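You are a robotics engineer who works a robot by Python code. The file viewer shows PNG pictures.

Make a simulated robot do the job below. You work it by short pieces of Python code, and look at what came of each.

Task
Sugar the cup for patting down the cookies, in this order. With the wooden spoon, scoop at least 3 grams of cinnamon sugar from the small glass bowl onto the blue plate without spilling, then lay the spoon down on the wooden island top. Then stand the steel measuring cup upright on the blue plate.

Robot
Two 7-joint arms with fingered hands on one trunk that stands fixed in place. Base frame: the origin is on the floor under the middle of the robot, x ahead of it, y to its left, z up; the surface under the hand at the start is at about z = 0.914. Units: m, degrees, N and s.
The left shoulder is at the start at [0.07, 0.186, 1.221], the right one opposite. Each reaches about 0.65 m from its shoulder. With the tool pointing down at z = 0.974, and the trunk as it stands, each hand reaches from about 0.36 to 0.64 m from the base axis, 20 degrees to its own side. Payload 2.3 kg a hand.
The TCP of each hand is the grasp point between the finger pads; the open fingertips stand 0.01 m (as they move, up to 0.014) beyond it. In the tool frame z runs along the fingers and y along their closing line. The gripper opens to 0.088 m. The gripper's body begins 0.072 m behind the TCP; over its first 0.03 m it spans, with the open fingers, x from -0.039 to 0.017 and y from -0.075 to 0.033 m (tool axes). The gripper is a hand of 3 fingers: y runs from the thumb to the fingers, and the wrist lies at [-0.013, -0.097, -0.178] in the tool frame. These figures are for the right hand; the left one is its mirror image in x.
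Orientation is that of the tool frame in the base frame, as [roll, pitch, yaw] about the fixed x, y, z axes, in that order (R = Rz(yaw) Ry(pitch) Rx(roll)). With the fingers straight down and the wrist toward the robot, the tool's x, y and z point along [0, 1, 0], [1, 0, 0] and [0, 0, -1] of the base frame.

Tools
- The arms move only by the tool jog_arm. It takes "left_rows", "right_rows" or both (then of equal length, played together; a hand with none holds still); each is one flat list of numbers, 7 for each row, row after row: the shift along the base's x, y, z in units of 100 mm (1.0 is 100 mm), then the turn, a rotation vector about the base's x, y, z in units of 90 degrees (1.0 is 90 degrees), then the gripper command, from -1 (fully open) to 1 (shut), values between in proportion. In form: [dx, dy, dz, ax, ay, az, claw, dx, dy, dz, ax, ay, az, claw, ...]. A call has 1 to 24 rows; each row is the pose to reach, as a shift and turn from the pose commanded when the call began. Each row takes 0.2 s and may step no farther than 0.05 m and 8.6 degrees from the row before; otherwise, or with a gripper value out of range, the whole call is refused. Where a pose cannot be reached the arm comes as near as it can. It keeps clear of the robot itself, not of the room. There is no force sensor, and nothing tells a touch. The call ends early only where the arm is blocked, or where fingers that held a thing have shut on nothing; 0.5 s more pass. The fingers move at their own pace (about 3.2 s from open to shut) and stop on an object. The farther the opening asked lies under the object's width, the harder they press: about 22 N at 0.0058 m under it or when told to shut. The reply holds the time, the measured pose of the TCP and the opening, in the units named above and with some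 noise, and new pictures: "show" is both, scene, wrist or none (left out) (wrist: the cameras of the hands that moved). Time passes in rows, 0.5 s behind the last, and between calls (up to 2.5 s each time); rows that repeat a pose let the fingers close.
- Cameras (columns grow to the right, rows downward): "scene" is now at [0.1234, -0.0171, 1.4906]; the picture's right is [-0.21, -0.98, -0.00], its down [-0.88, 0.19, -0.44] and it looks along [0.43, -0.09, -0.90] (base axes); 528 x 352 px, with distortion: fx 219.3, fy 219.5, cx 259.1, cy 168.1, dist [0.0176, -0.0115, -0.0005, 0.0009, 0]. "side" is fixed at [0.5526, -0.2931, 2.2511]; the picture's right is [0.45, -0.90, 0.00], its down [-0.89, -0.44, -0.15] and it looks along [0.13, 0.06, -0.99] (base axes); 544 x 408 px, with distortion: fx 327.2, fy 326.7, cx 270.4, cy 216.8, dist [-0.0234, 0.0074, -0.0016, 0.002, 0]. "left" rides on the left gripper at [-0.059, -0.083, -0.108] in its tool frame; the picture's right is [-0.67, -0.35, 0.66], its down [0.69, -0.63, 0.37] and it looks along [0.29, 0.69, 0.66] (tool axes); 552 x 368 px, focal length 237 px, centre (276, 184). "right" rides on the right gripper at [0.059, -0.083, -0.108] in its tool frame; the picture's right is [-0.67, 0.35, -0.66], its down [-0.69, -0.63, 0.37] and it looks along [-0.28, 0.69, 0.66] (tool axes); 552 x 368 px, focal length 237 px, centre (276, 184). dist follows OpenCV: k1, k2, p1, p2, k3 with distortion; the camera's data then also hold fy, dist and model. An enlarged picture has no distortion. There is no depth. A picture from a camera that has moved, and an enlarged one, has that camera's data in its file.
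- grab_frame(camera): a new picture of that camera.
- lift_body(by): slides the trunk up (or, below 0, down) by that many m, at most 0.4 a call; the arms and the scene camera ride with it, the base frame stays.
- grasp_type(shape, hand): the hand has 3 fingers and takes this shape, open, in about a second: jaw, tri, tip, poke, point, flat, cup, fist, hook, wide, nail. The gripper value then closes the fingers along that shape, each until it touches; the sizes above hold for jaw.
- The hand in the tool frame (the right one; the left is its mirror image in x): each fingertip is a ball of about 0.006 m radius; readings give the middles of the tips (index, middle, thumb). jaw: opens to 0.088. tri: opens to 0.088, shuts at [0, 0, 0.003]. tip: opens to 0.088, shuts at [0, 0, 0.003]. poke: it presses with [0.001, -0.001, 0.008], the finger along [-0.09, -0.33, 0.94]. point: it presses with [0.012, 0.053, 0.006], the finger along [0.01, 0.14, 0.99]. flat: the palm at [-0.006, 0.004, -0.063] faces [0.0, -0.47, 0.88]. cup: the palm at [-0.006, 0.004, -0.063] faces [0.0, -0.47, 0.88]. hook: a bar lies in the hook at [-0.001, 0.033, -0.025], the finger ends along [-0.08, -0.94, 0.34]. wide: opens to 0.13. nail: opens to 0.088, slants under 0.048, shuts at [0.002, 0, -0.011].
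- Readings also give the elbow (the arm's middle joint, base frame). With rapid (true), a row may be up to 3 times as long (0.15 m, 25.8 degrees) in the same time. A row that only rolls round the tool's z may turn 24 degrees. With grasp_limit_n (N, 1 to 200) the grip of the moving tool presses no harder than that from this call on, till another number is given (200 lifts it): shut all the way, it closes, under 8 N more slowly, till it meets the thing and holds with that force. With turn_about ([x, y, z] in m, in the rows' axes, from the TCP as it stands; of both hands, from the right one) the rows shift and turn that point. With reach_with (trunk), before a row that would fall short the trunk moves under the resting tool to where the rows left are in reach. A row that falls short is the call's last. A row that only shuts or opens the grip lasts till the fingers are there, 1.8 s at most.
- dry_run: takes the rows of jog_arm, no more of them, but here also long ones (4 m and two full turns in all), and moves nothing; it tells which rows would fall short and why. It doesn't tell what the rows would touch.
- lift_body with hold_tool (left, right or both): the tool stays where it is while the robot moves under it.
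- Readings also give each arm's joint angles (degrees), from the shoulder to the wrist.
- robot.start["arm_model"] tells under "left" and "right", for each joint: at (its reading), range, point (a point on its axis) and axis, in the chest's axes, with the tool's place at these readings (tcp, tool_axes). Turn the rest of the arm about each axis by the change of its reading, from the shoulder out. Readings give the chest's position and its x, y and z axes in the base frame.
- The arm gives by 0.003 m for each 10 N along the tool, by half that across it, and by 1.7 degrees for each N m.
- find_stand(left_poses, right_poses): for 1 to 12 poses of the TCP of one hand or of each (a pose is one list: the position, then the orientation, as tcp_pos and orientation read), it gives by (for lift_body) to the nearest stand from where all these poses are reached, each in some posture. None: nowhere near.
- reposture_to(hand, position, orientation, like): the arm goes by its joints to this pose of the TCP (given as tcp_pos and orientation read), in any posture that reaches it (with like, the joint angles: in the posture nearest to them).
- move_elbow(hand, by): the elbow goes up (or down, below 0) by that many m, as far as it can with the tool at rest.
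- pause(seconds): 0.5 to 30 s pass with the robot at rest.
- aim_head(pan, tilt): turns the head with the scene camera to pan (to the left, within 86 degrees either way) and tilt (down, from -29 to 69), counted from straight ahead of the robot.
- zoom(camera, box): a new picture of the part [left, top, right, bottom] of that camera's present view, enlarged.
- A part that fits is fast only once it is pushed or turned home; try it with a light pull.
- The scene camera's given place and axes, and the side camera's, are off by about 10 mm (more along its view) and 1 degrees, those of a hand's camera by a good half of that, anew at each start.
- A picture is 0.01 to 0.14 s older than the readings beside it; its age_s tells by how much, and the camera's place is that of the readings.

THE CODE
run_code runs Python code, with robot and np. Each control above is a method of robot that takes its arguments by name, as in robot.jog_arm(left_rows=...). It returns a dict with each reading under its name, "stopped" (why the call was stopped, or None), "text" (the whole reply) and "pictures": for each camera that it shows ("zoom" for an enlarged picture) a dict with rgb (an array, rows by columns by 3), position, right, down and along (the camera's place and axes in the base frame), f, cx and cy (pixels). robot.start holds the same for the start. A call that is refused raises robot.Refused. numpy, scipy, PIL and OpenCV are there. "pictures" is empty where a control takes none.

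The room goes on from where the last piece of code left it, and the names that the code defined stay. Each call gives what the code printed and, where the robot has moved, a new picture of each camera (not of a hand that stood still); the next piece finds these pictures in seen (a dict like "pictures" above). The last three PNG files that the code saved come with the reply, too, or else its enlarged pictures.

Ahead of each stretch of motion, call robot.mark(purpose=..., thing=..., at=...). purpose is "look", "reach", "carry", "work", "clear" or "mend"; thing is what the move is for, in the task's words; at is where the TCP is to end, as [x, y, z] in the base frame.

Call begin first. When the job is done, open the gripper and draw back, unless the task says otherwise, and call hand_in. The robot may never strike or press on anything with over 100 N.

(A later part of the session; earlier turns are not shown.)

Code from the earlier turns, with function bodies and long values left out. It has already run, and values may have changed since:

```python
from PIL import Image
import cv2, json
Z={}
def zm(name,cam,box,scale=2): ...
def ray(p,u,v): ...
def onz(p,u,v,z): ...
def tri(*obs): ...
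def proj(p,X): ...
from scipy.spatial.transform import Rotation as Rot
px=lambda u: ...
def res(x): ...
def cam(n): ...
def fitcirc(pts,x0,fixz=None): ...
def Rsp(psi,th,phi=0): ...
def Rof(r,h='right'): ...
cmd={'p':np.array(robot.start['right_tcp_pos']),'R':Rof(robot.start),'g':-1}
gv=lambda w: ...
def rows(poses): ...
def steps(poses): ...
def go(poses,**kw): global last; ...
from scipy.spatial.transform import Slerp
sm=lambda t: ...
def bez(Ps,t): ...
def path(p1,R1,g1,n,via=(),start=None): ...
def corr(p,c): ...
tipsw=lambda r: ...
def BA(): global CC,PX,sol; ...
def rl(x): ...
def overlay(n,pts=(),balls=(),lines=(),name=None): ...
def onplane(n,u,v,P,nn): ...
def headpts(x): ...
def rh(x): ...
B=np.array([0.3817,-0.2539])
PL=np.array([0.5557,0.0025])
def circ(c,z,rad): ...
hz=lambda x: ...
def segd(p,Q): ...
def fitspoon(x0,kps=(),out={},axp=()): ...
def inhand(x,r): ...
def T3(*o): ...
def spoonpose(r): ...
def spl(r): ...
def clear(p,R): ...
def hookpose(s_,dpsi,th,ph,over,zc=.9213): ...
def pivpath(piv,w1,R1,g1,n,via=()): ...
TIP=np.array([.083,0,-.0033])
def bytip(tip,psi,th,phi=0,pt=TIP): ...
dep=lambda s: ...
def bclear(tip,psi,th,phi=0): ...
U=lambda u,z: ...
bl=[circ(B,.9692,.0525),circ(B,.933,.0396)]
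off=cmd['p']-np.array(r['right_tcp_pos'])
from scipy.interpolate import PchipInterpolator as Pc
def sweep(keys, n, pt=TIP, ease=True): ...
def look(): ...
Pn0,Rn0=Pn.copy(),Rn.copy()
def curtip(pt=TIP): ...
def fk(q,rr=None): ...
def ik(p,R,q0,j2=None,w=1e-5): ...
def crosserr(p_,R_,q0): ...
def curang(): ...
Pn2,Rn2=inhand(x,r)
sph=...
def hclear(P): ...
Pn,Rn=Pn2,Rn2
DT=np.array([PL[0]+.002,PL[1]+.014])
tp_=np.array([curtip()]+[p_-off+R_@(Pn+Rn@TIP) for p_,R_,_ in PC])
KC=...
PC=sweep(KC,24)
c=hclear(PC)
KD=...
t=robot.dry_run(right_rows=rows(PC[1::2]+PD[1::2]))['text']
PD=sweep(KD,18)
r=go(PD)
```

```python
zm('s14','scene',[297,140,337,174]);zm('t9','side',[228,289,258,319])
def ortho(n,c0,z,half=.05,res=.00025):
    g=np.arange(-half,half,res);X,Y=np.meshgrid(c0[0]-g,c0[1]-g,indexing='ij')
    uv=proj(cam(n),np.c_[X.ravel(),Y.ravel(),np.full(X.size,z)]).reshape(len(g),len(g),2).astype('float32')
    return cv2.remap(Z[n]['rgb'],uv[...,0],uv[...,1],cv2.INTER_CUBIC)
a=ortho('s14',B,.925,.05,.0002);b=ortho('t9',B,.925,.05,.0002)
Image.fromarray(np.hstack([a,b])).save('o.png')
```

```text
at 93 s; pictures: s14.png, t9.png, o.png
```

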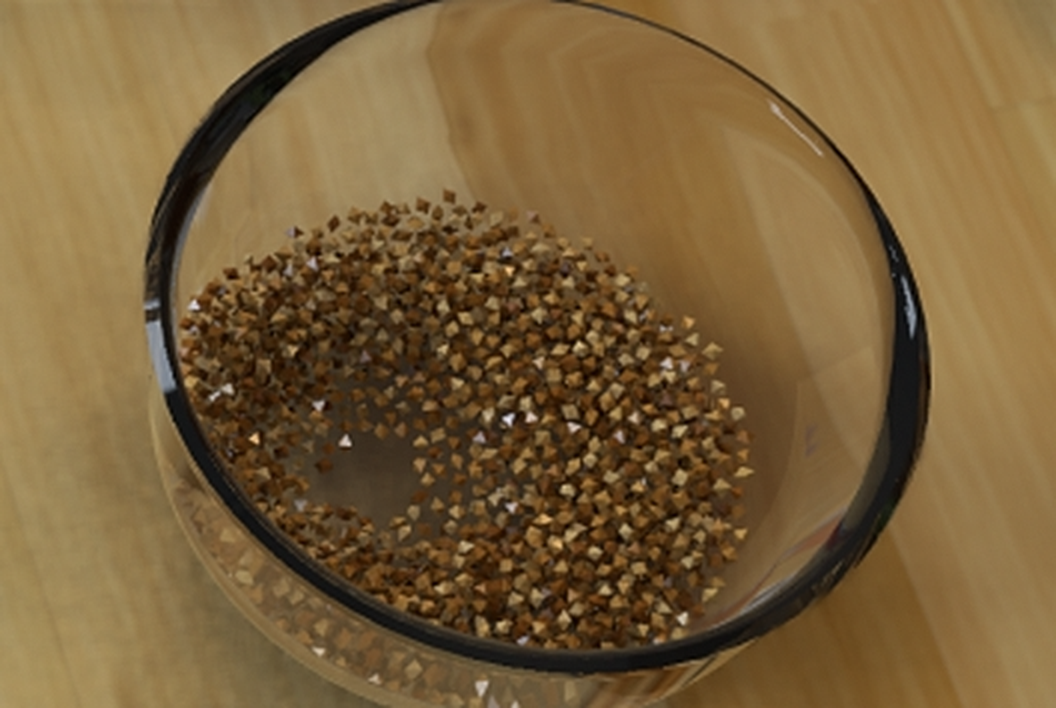

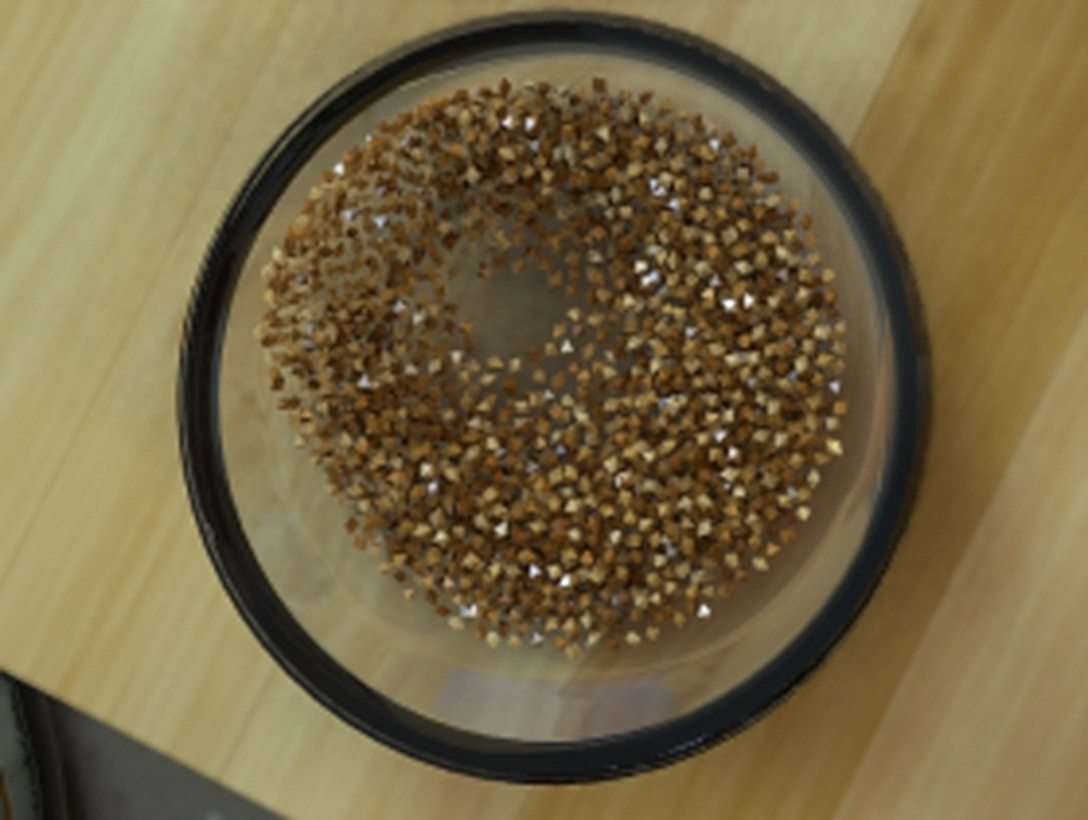

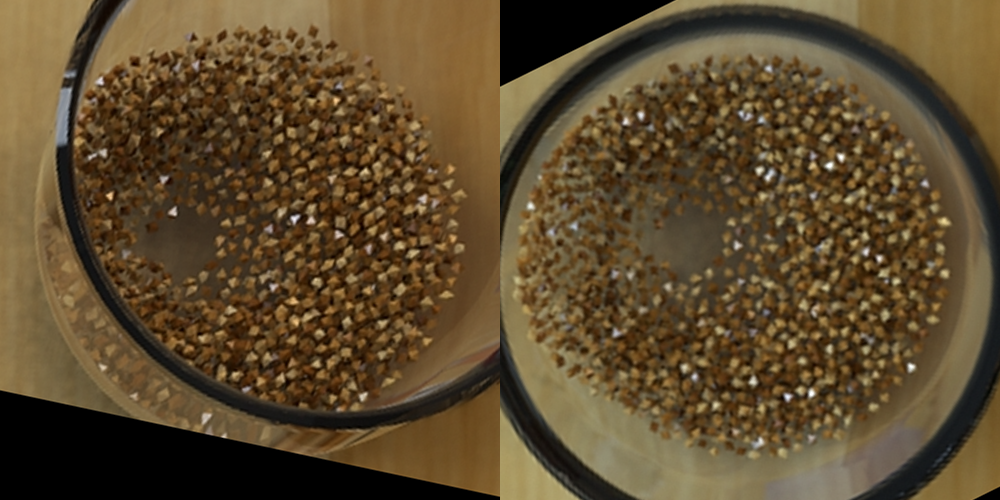

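```python
prof=np.array([[0,.9215],[.022,.9215],[.029,.923],[.035,.927],[.0398,.933],[.0435,.942],[.0468,.955],[.0488,.969],[.0525,.970]])
K2=[(.004,-.017,.985,135,74),(.004,-.017,.9262,135,74),(-.005,-.008,.9255,128,62),(-.012,.003,.9255,120,51),(-.017,.015,.926,113,43),(-.0195,.0225,.9285,108,37.5),(-.0205,.0285,.9348,105,31.5),(-.0195,.034,.9435,102,25),(-.0155,.039,.956,98,16.5),(-.007,.038,.976,92,5),(0,.03,.996,88,-3),(.001,.022,1.03,85,-12)]
q=np.array(r['right_joint angles']);dfk=fk(q)[0]-cmd['p'];qq=q.copy()
seq=[bytip([B[0]+a,B[1]+b,z],ps,th) for a,b,z,ps,th in K2]
KR=[[0,*curtip(),*curang()],[.8,.545,-.012,.975,74,58,3],[2,.47,-.14,1.0,100,62,2],[3.2,B[0]+.008,B[1]-.008,.995,130,72,0],[3.8,B[0]+.004,B[1]-.016,.965,135,74,0]]
PR=sweep(KR,22);print(steps(PR),hclear(PR),hclear(seq))
for p_,R_,_ in PR[1::3]:
    qq,e=ik(p_,R_,qq);w=fk(qq)[2][5];print(qq.round(0),round(e,4),w,round(np.linalg.norm(w-[.069,-.419,1.221]),3))
for (a,b,z,ps,th),(p_,R_,_) in zip(K2,seq):
    qq,e=ik(p_,R_,qq);w=fk(qq)[2][5];print(bclear([B[0]+a,B[1]+b,z],ps,th),qq.round(0),round(e,4),w,round(np.linalg.norm(w-[.069,-.419,1.221]),3))
print(robot.dry_run(right_rows=rows(PR[1::2]+seq[1:]))['text'])
```

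```text
(np.float64(0.02414176655317036), np.float64(7.116576851189417)) {'bowl': (0.123, 'cam'), 'cup': (0.148, 'fist'), 'cuph': (0.176, 'fist'), 'plate': (0.11, 'cam'), 'wplate': (0.133, 'cam'), 'table': (0.12, 'cam')} {'bowl': (0.072, 'fist'), 'cup': (0.13, 'thumb'), 'cuph': (0.102, 'fist'), 'plate': (0.243, 'thumb'), 'wplate': (0.003, 'fist'), 'table': (0.015, 'ring')}
[106.  14.  50.  99.  22.  84. -90.] 0.0 [ 0.3581 -0.0623  1.1456] 0.465
[111.  20.  49. 105.  21.  80. -92.] 0.0 [ 0.3557 -0.0842  1.1672] 0.444
[119.  35.  44. 114.  11.  67. -95.] 0.0 [ 0.3474 -0.1491  1.1863] 0.389
[ 129.   63.   37.  115.   -8.   30. -105.] 0.0 [ 0.3351 -0.2684  1.2037] 0.306
[ 128.   82.   45.  101.  -10.  -14. -124.] 0.0 [ 0.3277 -0.3693  1.2119] 0.264
[ 128.   84.   48.   88.   -7.  -42. -136.] 0.0 [ 0.3244 -0.4255  1.2163] 0.255
[ 123.   82.   48.   84.   -1.  -48. -146.] 0.0 [ 0.3292 -0.4332  1.2013] 0.261
(np.float64(34.4), np.float64(28.8)) [ 124.   82.   48.   83.   -2.  -50. -144.] 0.0 [ 0.3303 -0.4349  1.2093] 0.262
(np.float64(4.7), np.float64(4.1)) [ 109.   79.   48.   80.   12.  -50. -163.] 0.0 [ 0.3303 -0.4348  1.1505] 0.271
(np.float64(5.6), np.float64(3.0)) [ 102.   76.   48.   72.   22.  -53. -158.] 0.0 [ 0.3286 -0.4534  1.1279] 0.278
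(np.float64(5.6), np.float64(2.7)) [  95.   76.   47.   68.   33.  -54. -156.] 0.0 [ 0.3129 -0.4656  1.1   ] 0.276
(np.float64(6.0), np.float64(2.7)) [  90.   79.   47.   71.   42.  -52. -157.] 0.0 [ 0.2905 -0.4662  1.0762] 0.269
(np.float64(4.8), np.float64(2.0)) [  87.   81.   47.   73.   50.  -52. -159.] 0.0 [ 0.2723 -0.4645  1.0603] 0.263
(np.float64(4.1), np.float64(2.6)) [  83.   80.   47.   72.   56.  -55. -158.] 0.0 [ 0.2623 -0.4658  1.0451] 0.265
(np.float64(4.3), np.float64(2.4)) [  78.   78.   46.   71.   63.  -59. -156.] 0.0 [ 0.2529 -0.4657  1.0292] 0.27
(np.float64(4.2), np.float64(3.2)) [  71.   76.   46.   69.   72.  -64. -154.] 0.0 [ 0.2412 -0.4626  1.008 ] 0.277
(np.float64(-71.5), np.float64(10.5)) [  62.   72.   48.   67.   84.  -70. -149.] 0.0 [ 0.2243 -0.455   0.9807] 0.288
(np.float64(-78.4), np.float64(28.4)) [  57.   71.   49.   66.   90.  -74. -144.] 0.0 [ 0.2148 -0.4504  0.9677] 0.294
(np.float64(-83.2), np.float64(47.0)) [  56.   72.   50.   70.   93.  -76. -139.] 0.0 [ 0.2046 -0.442   0.9652] 0.29
every row is in reach
right fingertips at the last pose, as now bent (base frame): [[0.361, -0.414, 0.983], [0.361, -0.427, 0.976], [0.4, -0.4, 1.022]]
at 93 s; pictures: scene, side
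```

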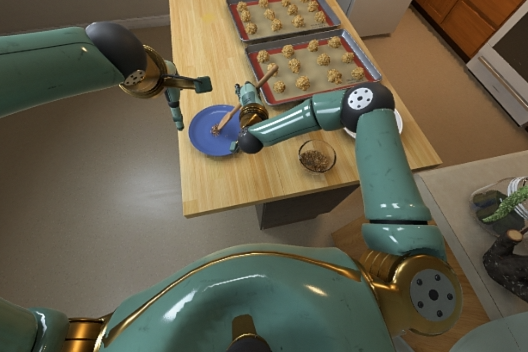

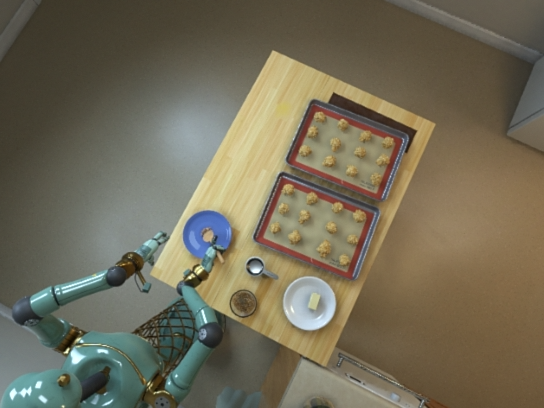

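```python
K2[0]=(.003,-.017,.985,128,73);K2[1]=(.003,-.017,.9262,128,73);K2[2]=(-.005,-.008,.9255,124,62)
seq=[bytip([B[0]+a,B[1]+b,z],ps,th) for a,b,z,ps,th in K2]
KR=[[0,*curtip(),*curang()],[.8,.54,-.012,.972,75,54,0],[2,.46,-.13,.992,95,48,-10],[3.2,B[0]+.006,B[1]+.002,.99,118,60,-6],[4,B[0]+.003,B[1]-.016,.95,128,73,0]]
PR=sweep(KR,24);print(steps(PR),hclear(PR))
qq=q.copy()
for p_,R_,_ in PR:
    qq,e=ik(p_,R_,qq);w=fk(qq)[2][5];t_=p_-off+R_@(Pn+Rn@TIP);print(qq.round(0),round(e,4),w,round(np.linalg.norm(w-[.069,-.419,1.221]),3),t_)
for (a,b,z,ps,th),(p_,R_,_) in list(zip(K2,seq))[1:]:
    qq,e=ik(p_,R_,qq);w=fk(qq)[2][5];print(bclear([B[0]+a,B[1]+b,z],ps,th),qq.round(0),round(e,4),w,round(np.linalg.norm(w-[.069,-.419,1.221]),3))
print(robot.dry_run(right_rows=rows(PR[3::2]+[seq[i] for i in(1,3,5,7,9,11)]+[PC[i] for i in(9,13,17,23)]+[PD[8],PD[-1]]))['text'])
```

```text
(np.float64(0.024329583028912576), np.float64(5.918401075544716)) {'bowl': (0.079, 'cam'), 'cup': (0.147, 'fist'), 'cuph': (0.154, 'fist'), 'plate': (0.109, 'cam'), 'wplate': (0.126, 'cam'), 'table': (0.119, 'cam')}
[105.  14.  50.  99.  21.  84. -89.] 0.0 [ 0.3579 -0.0621  1.1378] 0.467 [0.5535 0.0072 0.9404]
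[106.  15.  49. 100.  20.  84. -89.] 0.0 [ 0.3568 -0.0671  1.1416] 0.462 [0.5527 0.0062 0.946 ]
[107.  17.  49. 102.  19.  83. -88.] 0.0 [ 0.3551 -0.0746  1.1457] 0.454 [0.5512 0.0039 0.9524]
[108.  19.  48. 105.  17.  82. -88.] 0.0 [ 0.3528 -0.085   1.1497] 0.444 [0.5486 0.0003 0.9592]
[110.  23.  47. 107.  14.  80. -87.] 0.0 [ 0.35   -0.0984  1.153 ] 0.432 [ 0.545  -0.0048  0.9658]
[111.  26.  46. 110.  10.  77. -86.] 0.0 [ 0.3471 -0.1144  1.1547] 0.418 [ 0.5407 -0.0111  0.9714]
[112.  31.  44. 112.   4.  74. -84.] 0.0 [ 0.3433 -0.1361  1.1544] 0.4 [ 0.5341 -0.0204  0.976 ]
[114.  38.  41. 115.  -5.  68. -82.] 0.0 [ 0.3377 -0.1687  1.1522] 0.374 [ 0.5232 -0.0361  0.9806]
[116.  48.  37. 117. -17.  59. -79.] 0.0 [ 0.3318 -0.209   1.1488] 0.344 [ 0.5087 -0.0571  0.985 ]
[117.  58.  35. 115. -32.  48. -74.] 0.0 [ 0.3272 -0.2527  1.1448] 0.316 [ 0.4921 -0.0814  0.9886]
[117.  68.  36. 111. -50.  36. -63.] 0.0 [ 0.3246 -0.2947  1.1414] 0.295 [ 0.4752 -0.1066  0.9911]
[118.  73.  35. 106. -73.  28. -43.] 0.0 [ 0.3239 -0.3301  1.14  ] 0.282 [ 0.46  -0.13   0.992]
[125.  75.  28. 100. -97.  28. -19.] 0.0 [ 0.3231 -0.3609  1.1424] 0.272 [ 0.4448 -0.1539  0.9919]
[ 135.   73.   15.   95. -113.   34.   -2.] 0.0 [ 0.3211 -0.3902  1.1485] 0.264 [ 0.4282 -0.18    0.9918]
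[ 141.   71.    6.   90. -122.   41.    8.] 0.0 [ 0.3189 -0.4153  1.1567] 0.258 [ 0.4124 -0.2054  0.9914]
[ 144.   69.    0.   85. -128.   47.   13.] 0.0 [ 0.3171 -0.4343  1.1655] 0.255 [ 0.3995 -0.2273  0.991 ]
[ 146.   68.   -2.   82. -131.   52.   15.] 0.0 [ 0.3169 -0.4461  1.1738] 0.254 [ 0.3908 -0.2436  0.9905]
[ 146.   66.   -3.   80. -133.   54.   15.] 0.0 [ 0.3191 -0.4502  1.1807] 0.255 [ 0.3875 -0.2528  0.9899]
[ 146.   66.   -3.   80. -135.   55.   14.] 0.0 [ 0.321  -0.45    1.1841] 0.257 [ 0.3865 -0.2586  0.986 ]
[ 146.   66.   -3.   81. -136.   55.   12.] 0.0 [ 0.3209 -0.4477  1.1839] 0.256 [ 0.3857 -0.2633  0.979 ]
[ 147.   66.   -3.   83. -137.   53.   10.] 0.0 [ 0.3193 -0.4439  1.1817] 0.255 [ 0.3852 -0.2666  0.9707]
[ 148.   67.   -4.   85. -138.   52.    7.] 0.0 [ 0.3169 -0.4391  1.1787] 0.252 [ 0.3849 -0.2687  0.9626]
[ 150.   67.   -5.   87. -138.   50.    4.] 0.0 [ 0.3142 -0.434   1.1756] 0.25 [ 0.3847 -0.2697  0.9555]
[ 151.   68.   -5.   89. -139.   48.    2.] 0.0 [ 0.3117 -0.4295  1.173 ] 0.248 [ 0.3847 -0.2699  0.95  ]
(np.float64(4.7), np.float64(4.1)) [ 142.   70.    0.   87. -137.   49.   -2.] 0.0 [ 0.3117 -0.4305  1.1491] 0.253
(np.float64(5.4), np.float64(3.0)) [ 128.   67.    6.   77. -130.   56.    6.] 0.0 [ 0.3152 -0.45    1.128 ] 0.265
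(np.float64(5.6), np.float64(2.7)) [ 114.   65.   11.   68. -123.   63.   13.] 0.0 [ 0.313  -0.4657  1.1001] 0.276
(np.float64(6.0), np.float64(2.7)) [ 110.   69.   12.   71. -117.   62.   14.] 0.0 [ 0.2906 -0.4663  1.0763] 0.269
(np.float64(4.8), np.float64(2.0)) [ 108.   72.   13.   73. -113.   61.   14.] 0.0 [ 0.2724 -0.4646  1.0603] 0.263
(np.float64(4.1), np.float64(2.6)) [ 101.   72.   15.   72. -108.   64.   17.] 0.0 [ 0.2623 -0.4659  1.0451] 0.266
(np.float64(4.3), np.float64(2.4)) [  94.   71.   17.   71. -103.   68.   20.] 0.0 [ 0.253  -0.4658  1.0292] 0.27
(np.float64(4.2), np.float64(3.2)) [ 85.  69.  21.  69. -95.  72.  25.] 0.0 [ 0.2412 -0.4628  1.008 ] 0.277
(np.float64(-71.5), np.float64(10.5)) [ 74.  67.  25.  67. -86.  78.  31.] 0.0 [ 0.2243 -0.4551  0.9807] 0.288
(np.float64(-78.4), np.float64(28.4)) [ 68.  66.  28.  66. -80.  81.  37.] 0.0 [ 0.2148 -0.4505  0.9677] 0.294
(np.float64(-83.2), np.float64(47.0)) [ 68.  68.  29.  70. -78.  82.  42.] 0.0 [ 0.2046 -0.4421  0.9652] 0.29
every row is in reach
right fingertips at the last pose, as now bent (base frame): [[0.512, -0.089, 1.092], [0.509, -0.1, 1.102], [0.563, -0.066, 1.088]]
at 93 s; pictures: scene, side
```

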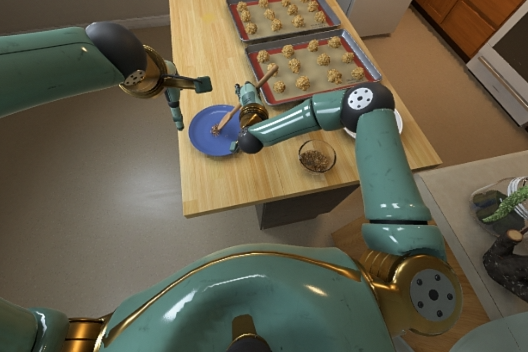

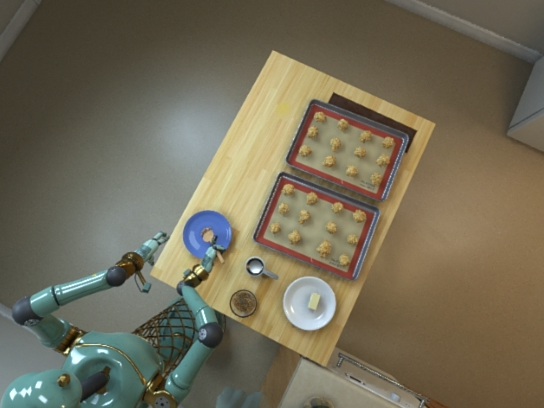

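```python
print(bclear([B[0]+.003,B[1]-.016,.95],128,73))
robot.mark(purpose='carry',thing='wooden spoon',at=PR[-1][0].tolist())
r=go(PR)
zm('s11','scene',[290,115,370,185]);overlay('s11',lines=spl(r)+bl[:1]);zm('t7','side',[224,280,284,326]);overlay('t7',lines=spl(r)+bl[:1]);zm('r13','right',[0,0,300,200]);overlay('r13',lines=spl(r)+bl[:1])
```

```text
(np.float64(13.2), np.float64(11.8))
time_s: 98.4
right_tcp_pos: [0.4683, -0.3155, 1.1054]
right_orientation: [144.2, 50.4, 145.9]
right_opening: 0.0
right_shape: hook
right_fingertips: [[0.0071, -0.0018, -0.0547], [-0.0097, -0.0022, -0.0577], [0.0337, 0.0446, -0.036]]
right_joint angles: [150.2, 71.5, -0.5, 88.6, -145.4, 45.1, 6.6]
right_elbow: [0.1278, -0.4044, 1.2715]
right joints allow a turn about the tool's z of: [100.0, -210.0]
trunk travel left (down, up): [-0.779, 0.061]
chest position: [0.0047, -0.003, 1.2208]
chest axes: [[1.0, 0.0, -0.0042], [0.0, 1.0, 0.0027], [0.0042, -0.0027, 1.0]]
head pan, tilt: [-12.2, 63.6]
stopped None err [-0.0009  0.0013 -0.    ] [0.1354 0.2532 0.0359]
at 98 s; pictures: scene, right, side, s11.png, t7.png, r13.png
```

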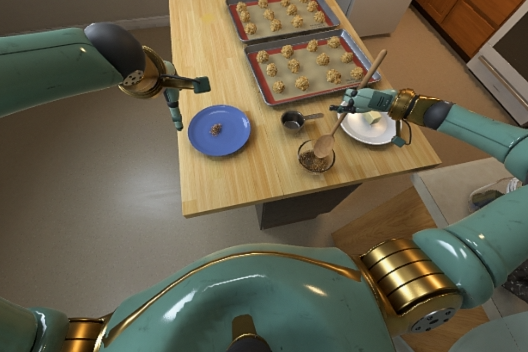

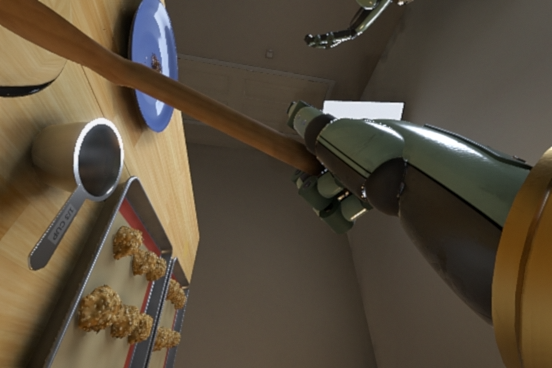

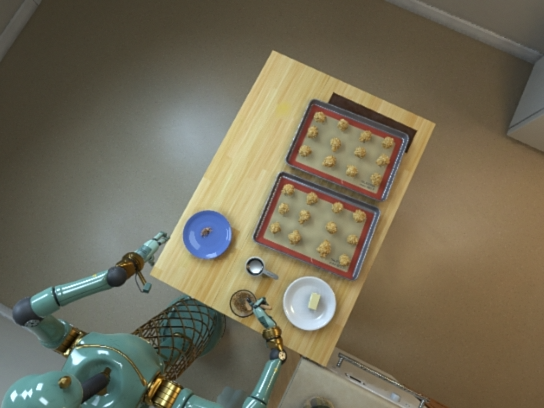

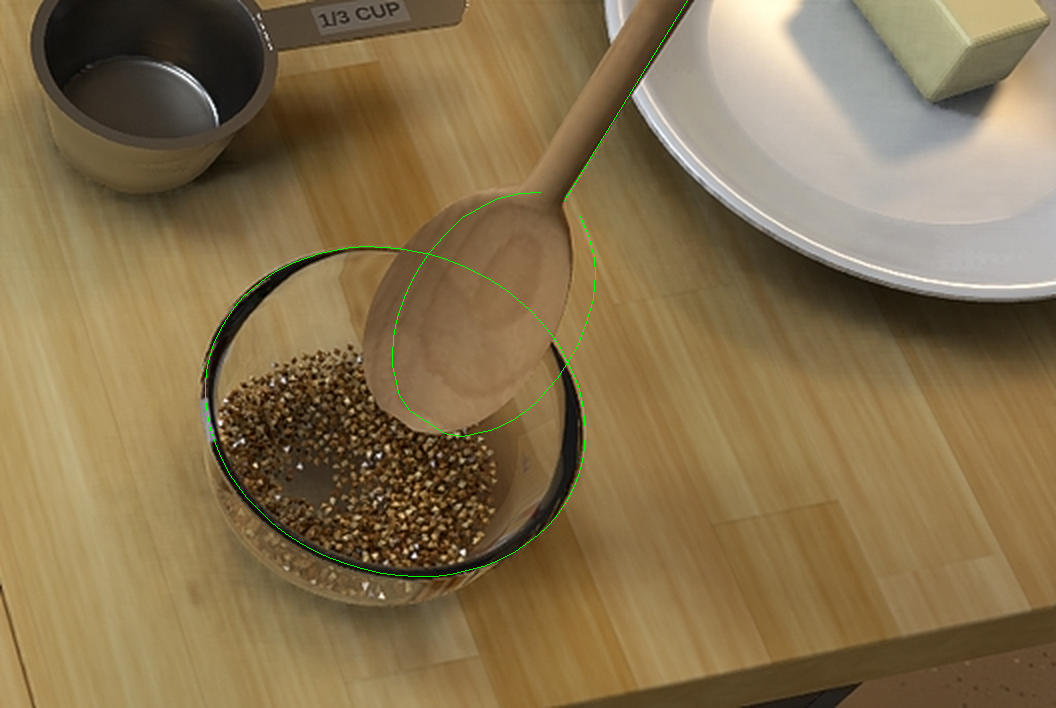

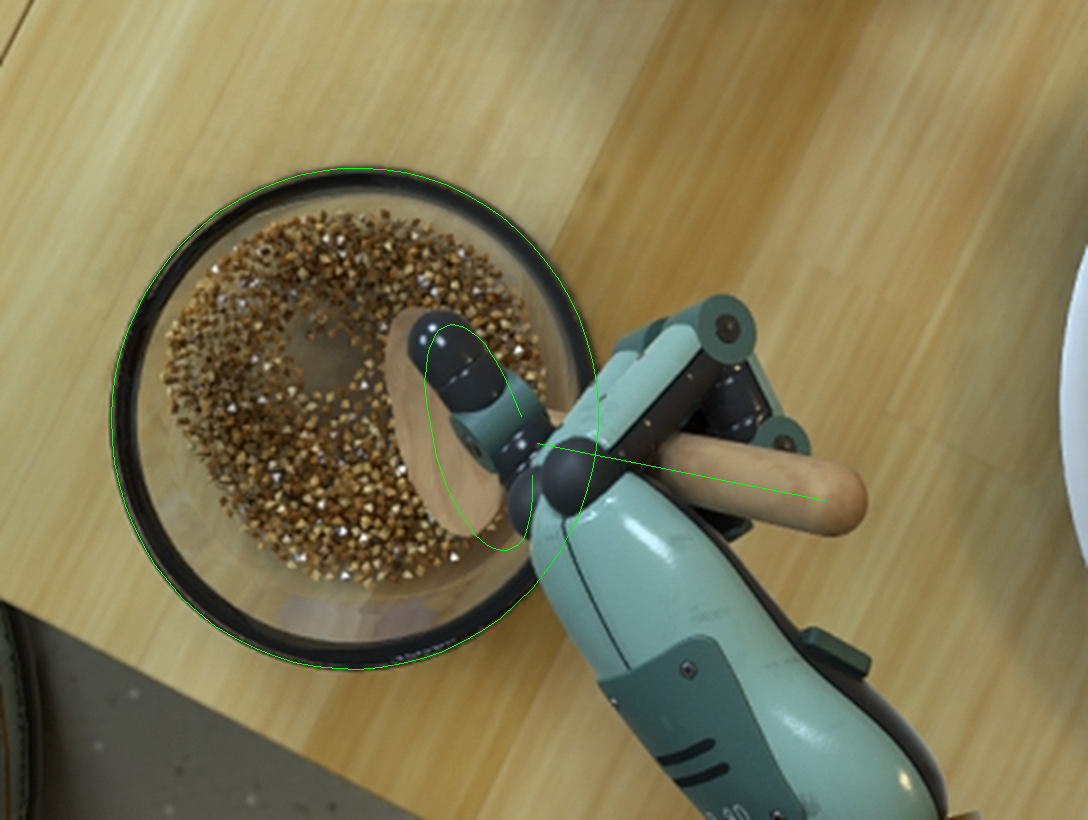

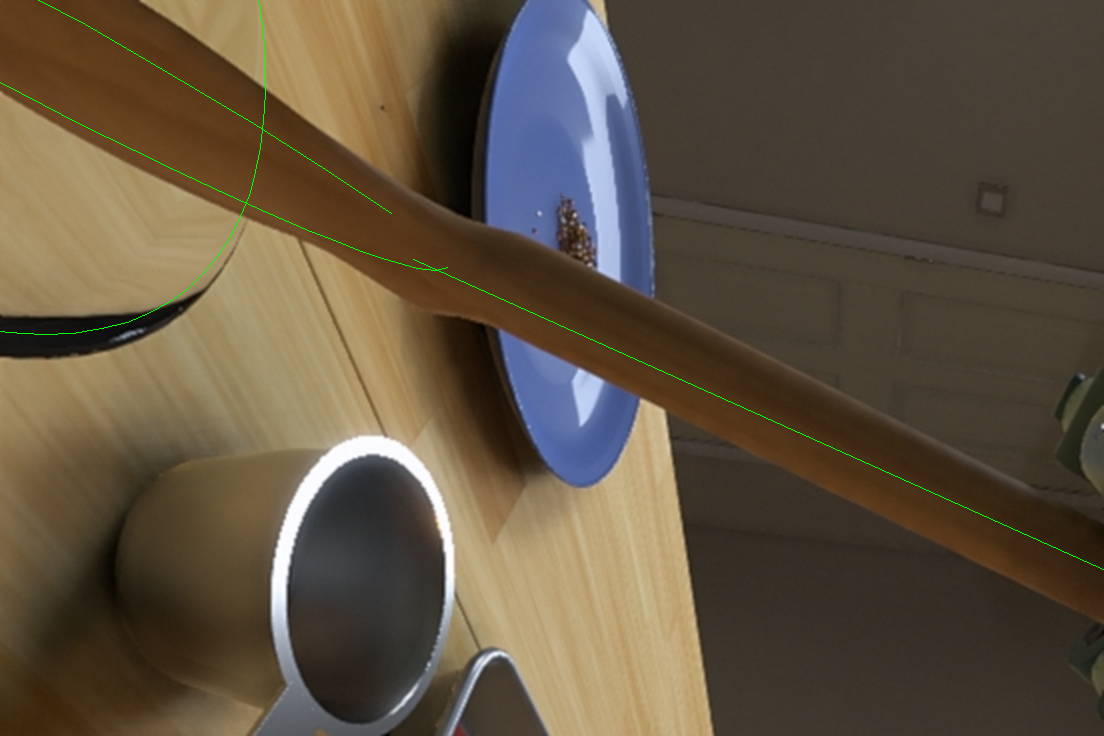

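```python
zm('l8','left',[350,170,402,210]);zm('s15','scene',[200,118,236,144]);zm('t10','side',[194,222,220,244])
```

```text
at 98 s; pictures: l8.png, s15.png, t10.png
```

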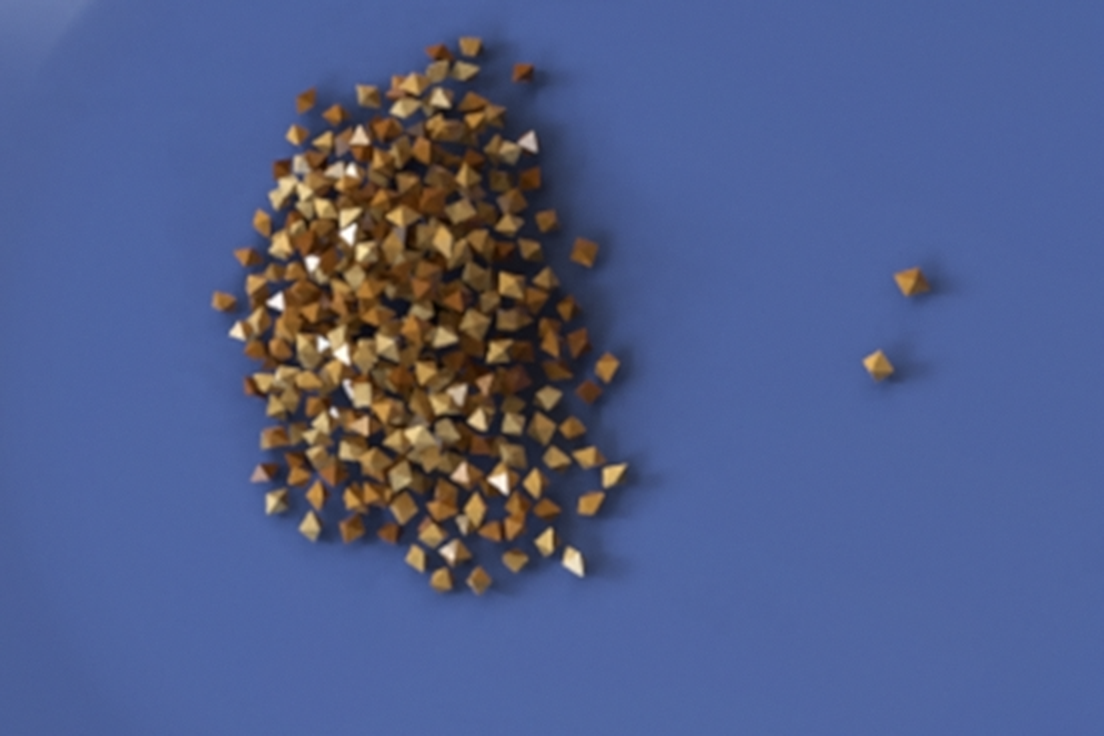

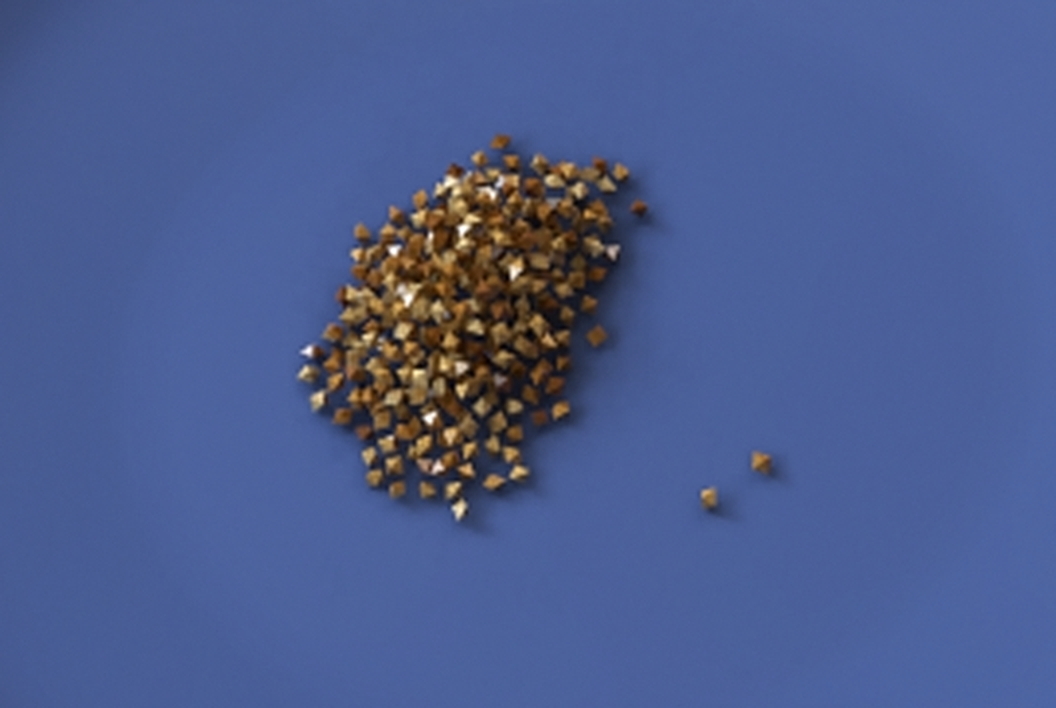

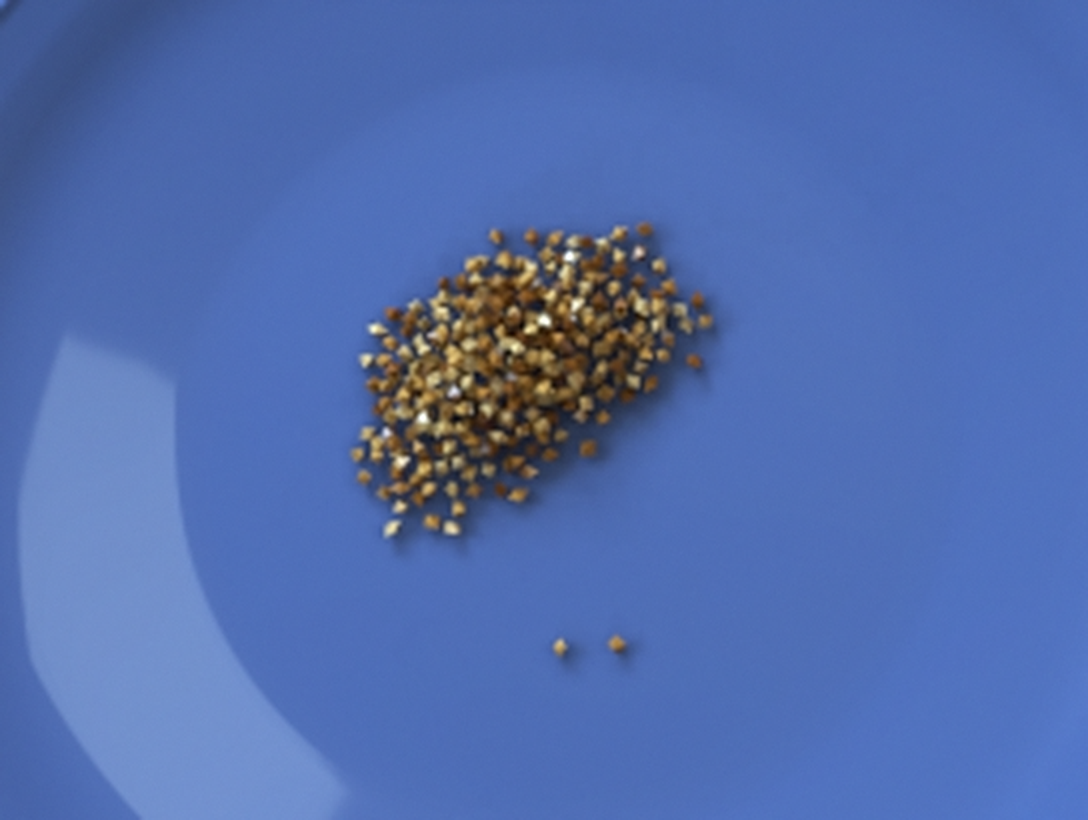

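```python
ML=(Pn2.copy(),Rn2.copy());MM=(Pn0+Rn0@[-.0018,.0005,-.0008],Rn0.copy())
x=fitspoon([.398,-.285,1.03,128,72,0],kps=[('h','t7',831,499),('i','s11',544,194),('k','s11',378,407),('m','s11',416,432)],
out={'s11':[(470,193),(430,222),(395,265),(370,312),(363,360),(450,433),(490,417),(530,378),(560,325),(572,270)],'t7':[(385,350),(395,440),(420,500),(465,536),(412,308)],'r13':[(150,7),(250,81),(320,133)]},axp=[('r13',700,372),('r13',1000,523),('s11',600,108)])
Pn,Rn=inhand(x,r);ME=(Pn.copy(),Rn.copy())
for M in (ML,MM,ME):print(np.array(r['right_tcp_pos'])+Rof(r)@(M[0]+M[1]@TIP),np.degrees(Rot.from_matrix(Rn.T@M[1]).as_rotvec()))
def blend(A,Bm,t):
    return A[0]+(Bm[0]-A[0])*t,Slerp([0,1],Rot.from_matrix([A[1],Bm[1]]))(t).as_matrix()
print(curtip(),curang())
```

```text
spoon [  0.4027  -0.2853   1.0301 124.6999  70.621   -2.8191] rms 0.6244196607582855 1.3602897400377052
neck in tool [ 0.1034 -0.0055 -0.0125] axis [ 0.9241 -0.115   0.3646] euler [ 53.1128 -21.3807  -7.0932] at x=0 [ 0.      0.0073 -0.0533]
[ 0.3844 -0.2698  0.9498] [-0.3122 -2.0897 -1.2106]
[ 0.3844 -0.2661  0.9534] [-0.929  -1.7093 -0.8414]
[ 0.3851 -0.2602  0.9529] [0. 0. 0.]
[ 0.3854 -0.2603  0.9531] (np.float64(124.28596580065788), np.float64(70.87606630696854), np.float64(-3.219495377143137))
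at 98 s; pictures: none, as the robot has not moved
```

```python
def sweep2(keys,n,ease=.6):
    global Pn,Rn
    K=np.array(keys,float);f=Pc(K[:,0],K[:,1:]);out=[]
    for i in range(1,n+1):
        t=i/n;t=sm(t)*ease+t*(1-ease);v=f(K[0,0]+(K[-1,0]-K[0,0])*t);th=v[4]
        Pn,Rn=blend(MM,ME,np.clip((th-48)/22,0,1)) if th>48 else blend(ML,MM,np.clip((th-5)/35,0,1))
        out.append(bytip(v[:3],*v[3:]))
    return out
tt=[1.6,2.6,3.6,4.6,5.3,6.0]
KS=[[0,*curtip(),*curang()]]+[[t,B[0]+a,B[1]+b,z,ps,th,0] for t,(a,b,z,ps,th) in zip(tt,K2[1:7])]
P=sweep2(KS,24,.4);print(steps(P))
t=robot.dry_run(right_rows=rows(P))['text'];print(t)
robot.mark(purpose='work',thing='cinnamon sugar',at=P[-1][0].tolist())
if t.startswith('every'): r=go(P);look()
```

```text
(np.float64(0.01156106842254912), np.float64(4.892514435025876))
every row is in reach
right fingertips at the last pose, as now bent (base frame): [[0.397, -0.384, 1.024], [0.402, -0.399, 1.029], [0.424, -0.338, 1.04]]
time_s: 103.9
right_tcp_pos: [0.4385, -0.3768, 0.9922]
right_orientation: [132.7, 10.6, 116.4]
right_opening: 0.0
right_shape: hook
right_fingertips: [[0.0071, -0.0018, -0.0547], [-0.0097, -0.0022, -0.0577], [0.0337, 0.0446, -0.036]]
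right_joint angles: [101.2, 72.4, 16.3, 73.1, -109.3, 62.6, 15.8]
right_elbow: [0.1468, -0.4047, 1.2122]
right joints allow a turn about the tool's z of: [330.0, -230.0]
trunk travel left (down, up): [-0.779, 0.061]
chest position: [0.0046, -0.0032, 1.2207]
chest axes: [[1.0, 0.0, -0.0041], [0.0, 1.0, 0.0029], [0.0041, -0.0029, 1.0]]
head pan, tilt: [-12.2, 63.6]
stopped None err [-0.0027  0.0031  0.0019] [ 0.001  -0.1685 -0.0567]
tip [ 0.3601 -0.2237  0.9358]
at 105 s; pictures: scene, right, side, s11.png, t7.png, r13.png
```

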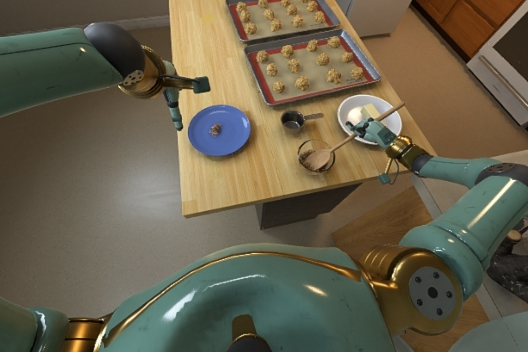

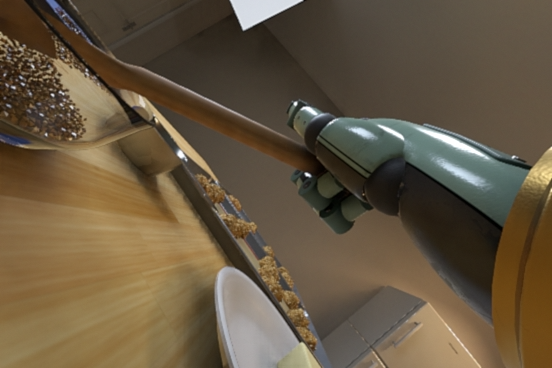

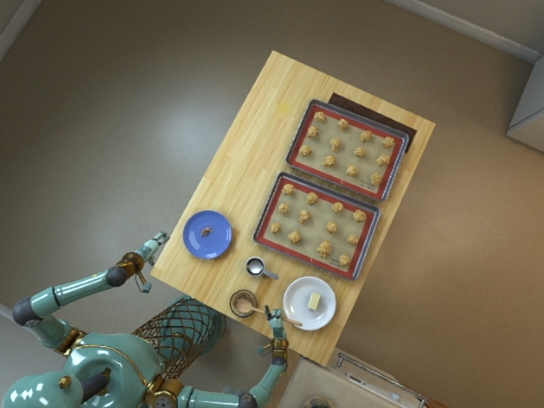

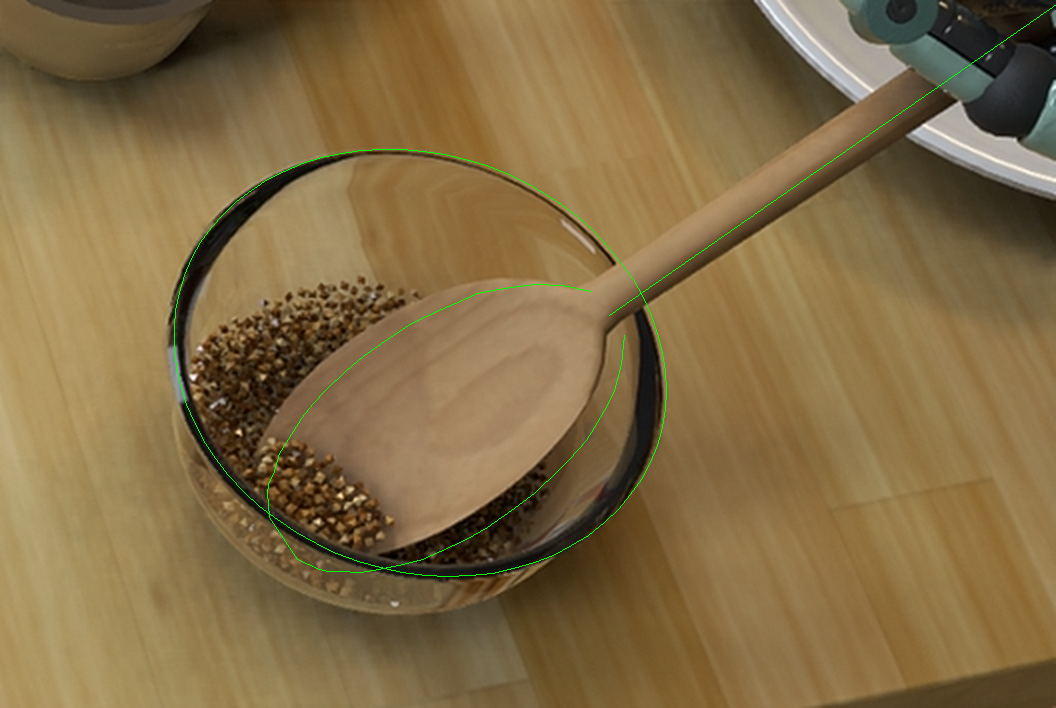

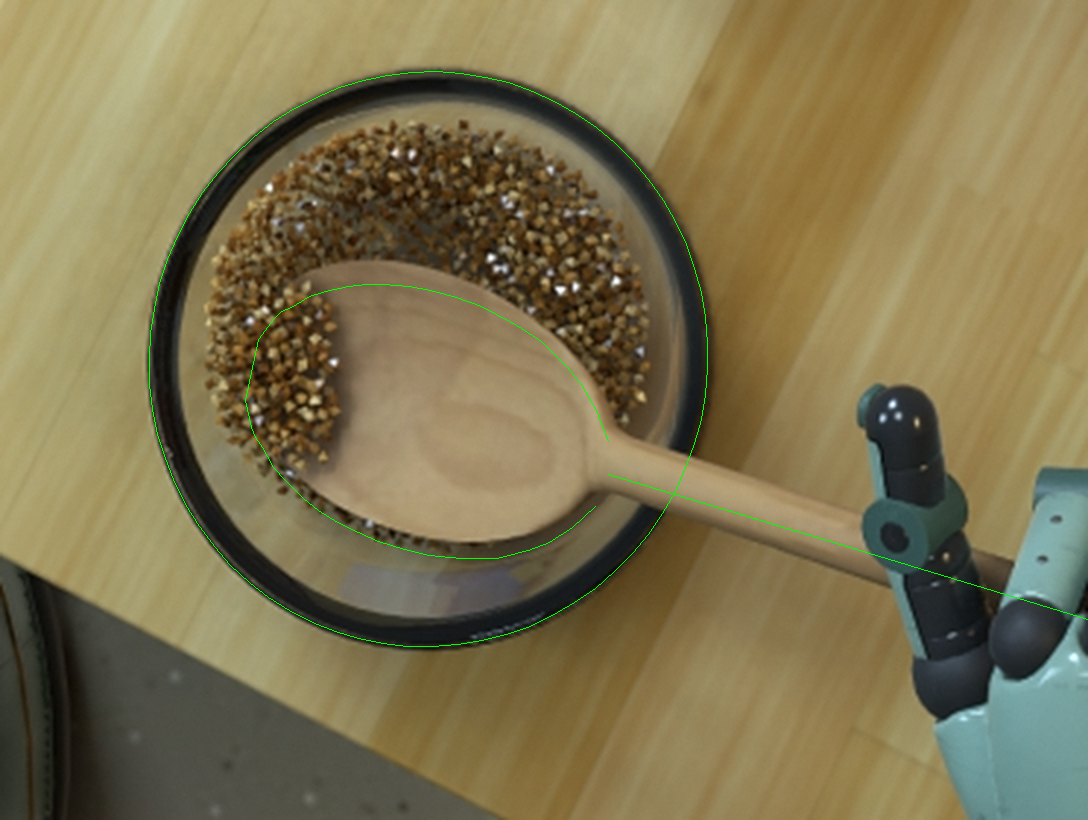

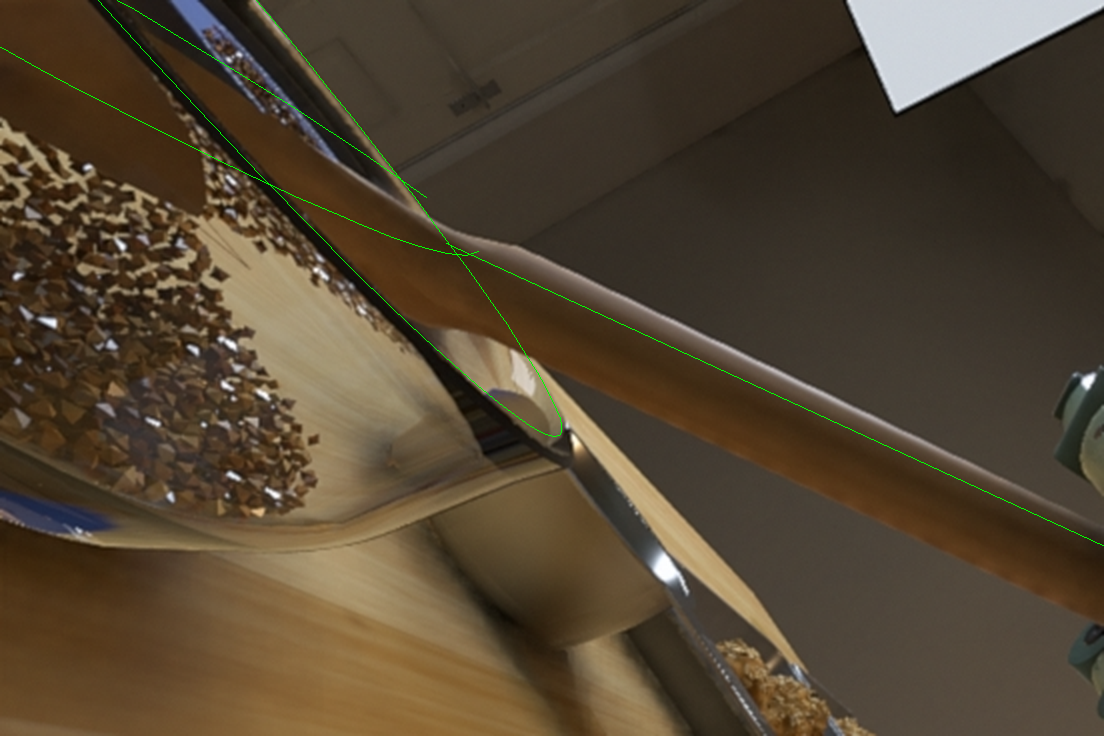

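```python
KS=[[0,*curtip(),*curang()]]+[[t,B[0]+a,B[1]+b,z,ps,th,0] for t,(a,b,z,ps,th) in zip([1,2,3.1,4,5,5.8],[(-.0200,.0335,.943,102,24.5),(-.016,.038,.9555,97,16),(-.008,.037,.976,91,5),(-.001,.028,.998,87,-3),(0,.018,1.036,85,-13),(0,.014,1.07,84,-20)])]
P=sweep2(KS,22,.5);print(steps(P),hclear(P))
t=robot.dry_run(right_rows=rows(P))['text'];print(t)
robot.mark(purpose='work',thing='cinnamon sugar',at=P[-1][0].tolist())
if t.startswith('every'):
    r=go(P)
    zm('s11','scene',[292,120,382,182]);overlay('s11',lines=spl(r));zm('t7','side',[218,288,264,324]);zm('r13','right',[0,0,300,368])
```

```text
(np.float64(0.005630898742998555), np.float64(3.8713640320591827)) {'bowl': (0.071, 'fist'), 'cup': (0.133, 'thumb'), 'cuph': (0.101, 'fist'), 'plate': (0.279, 'thumb'), 'wplate': (0.006, 'fist'), 'table': (0.018, 'ring')}
every row is in reach
right fingertips at the last pose, as now bent (base frame): [[0.357, -0.412, 0.999], [0.358, -0.425, 0.989], [0.397, -0.406, 1.039]]
time_s: 110.4
right_tcp_pos: [0.4034, -0.3945, 0.9741]
right_orientation: [120.6, -39.9, 98.7]
right_opening: 0.0
right_shape: hook
right_fingertips: [[0.0071, -0.0018, -0.0547], [-0.0097, -0.0022, -0.0577], [0.0337, 0.0446, -0.036]]
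right_joint angles: [71.8, 70.6, 29.0, 75.6, -78.4, 81.9, 45.6]
right_elbow: [0.1479, -0.398, 1.1764]
right joints allow a turn about the tool's z of: [70.0, -40.0]
trunk travel left (down, up): [-0.779, 0.061]
chest position: [0.0042, -0.0031, 1.2207]
chest axes: [[1.0, 0.0, -0.0038], [0.0, 1.0, 0.0028], [0.0038, -0.0028, 1.0]]
head pan, tilt: [-12.2, 63.6]
stopped None err [-0.0012  0.0013 -0.0002] [-0.0976 -0.0378  0.0129]
at 112 s; pictures: scene, right, side, s11.png, t7.png, r13.png
```

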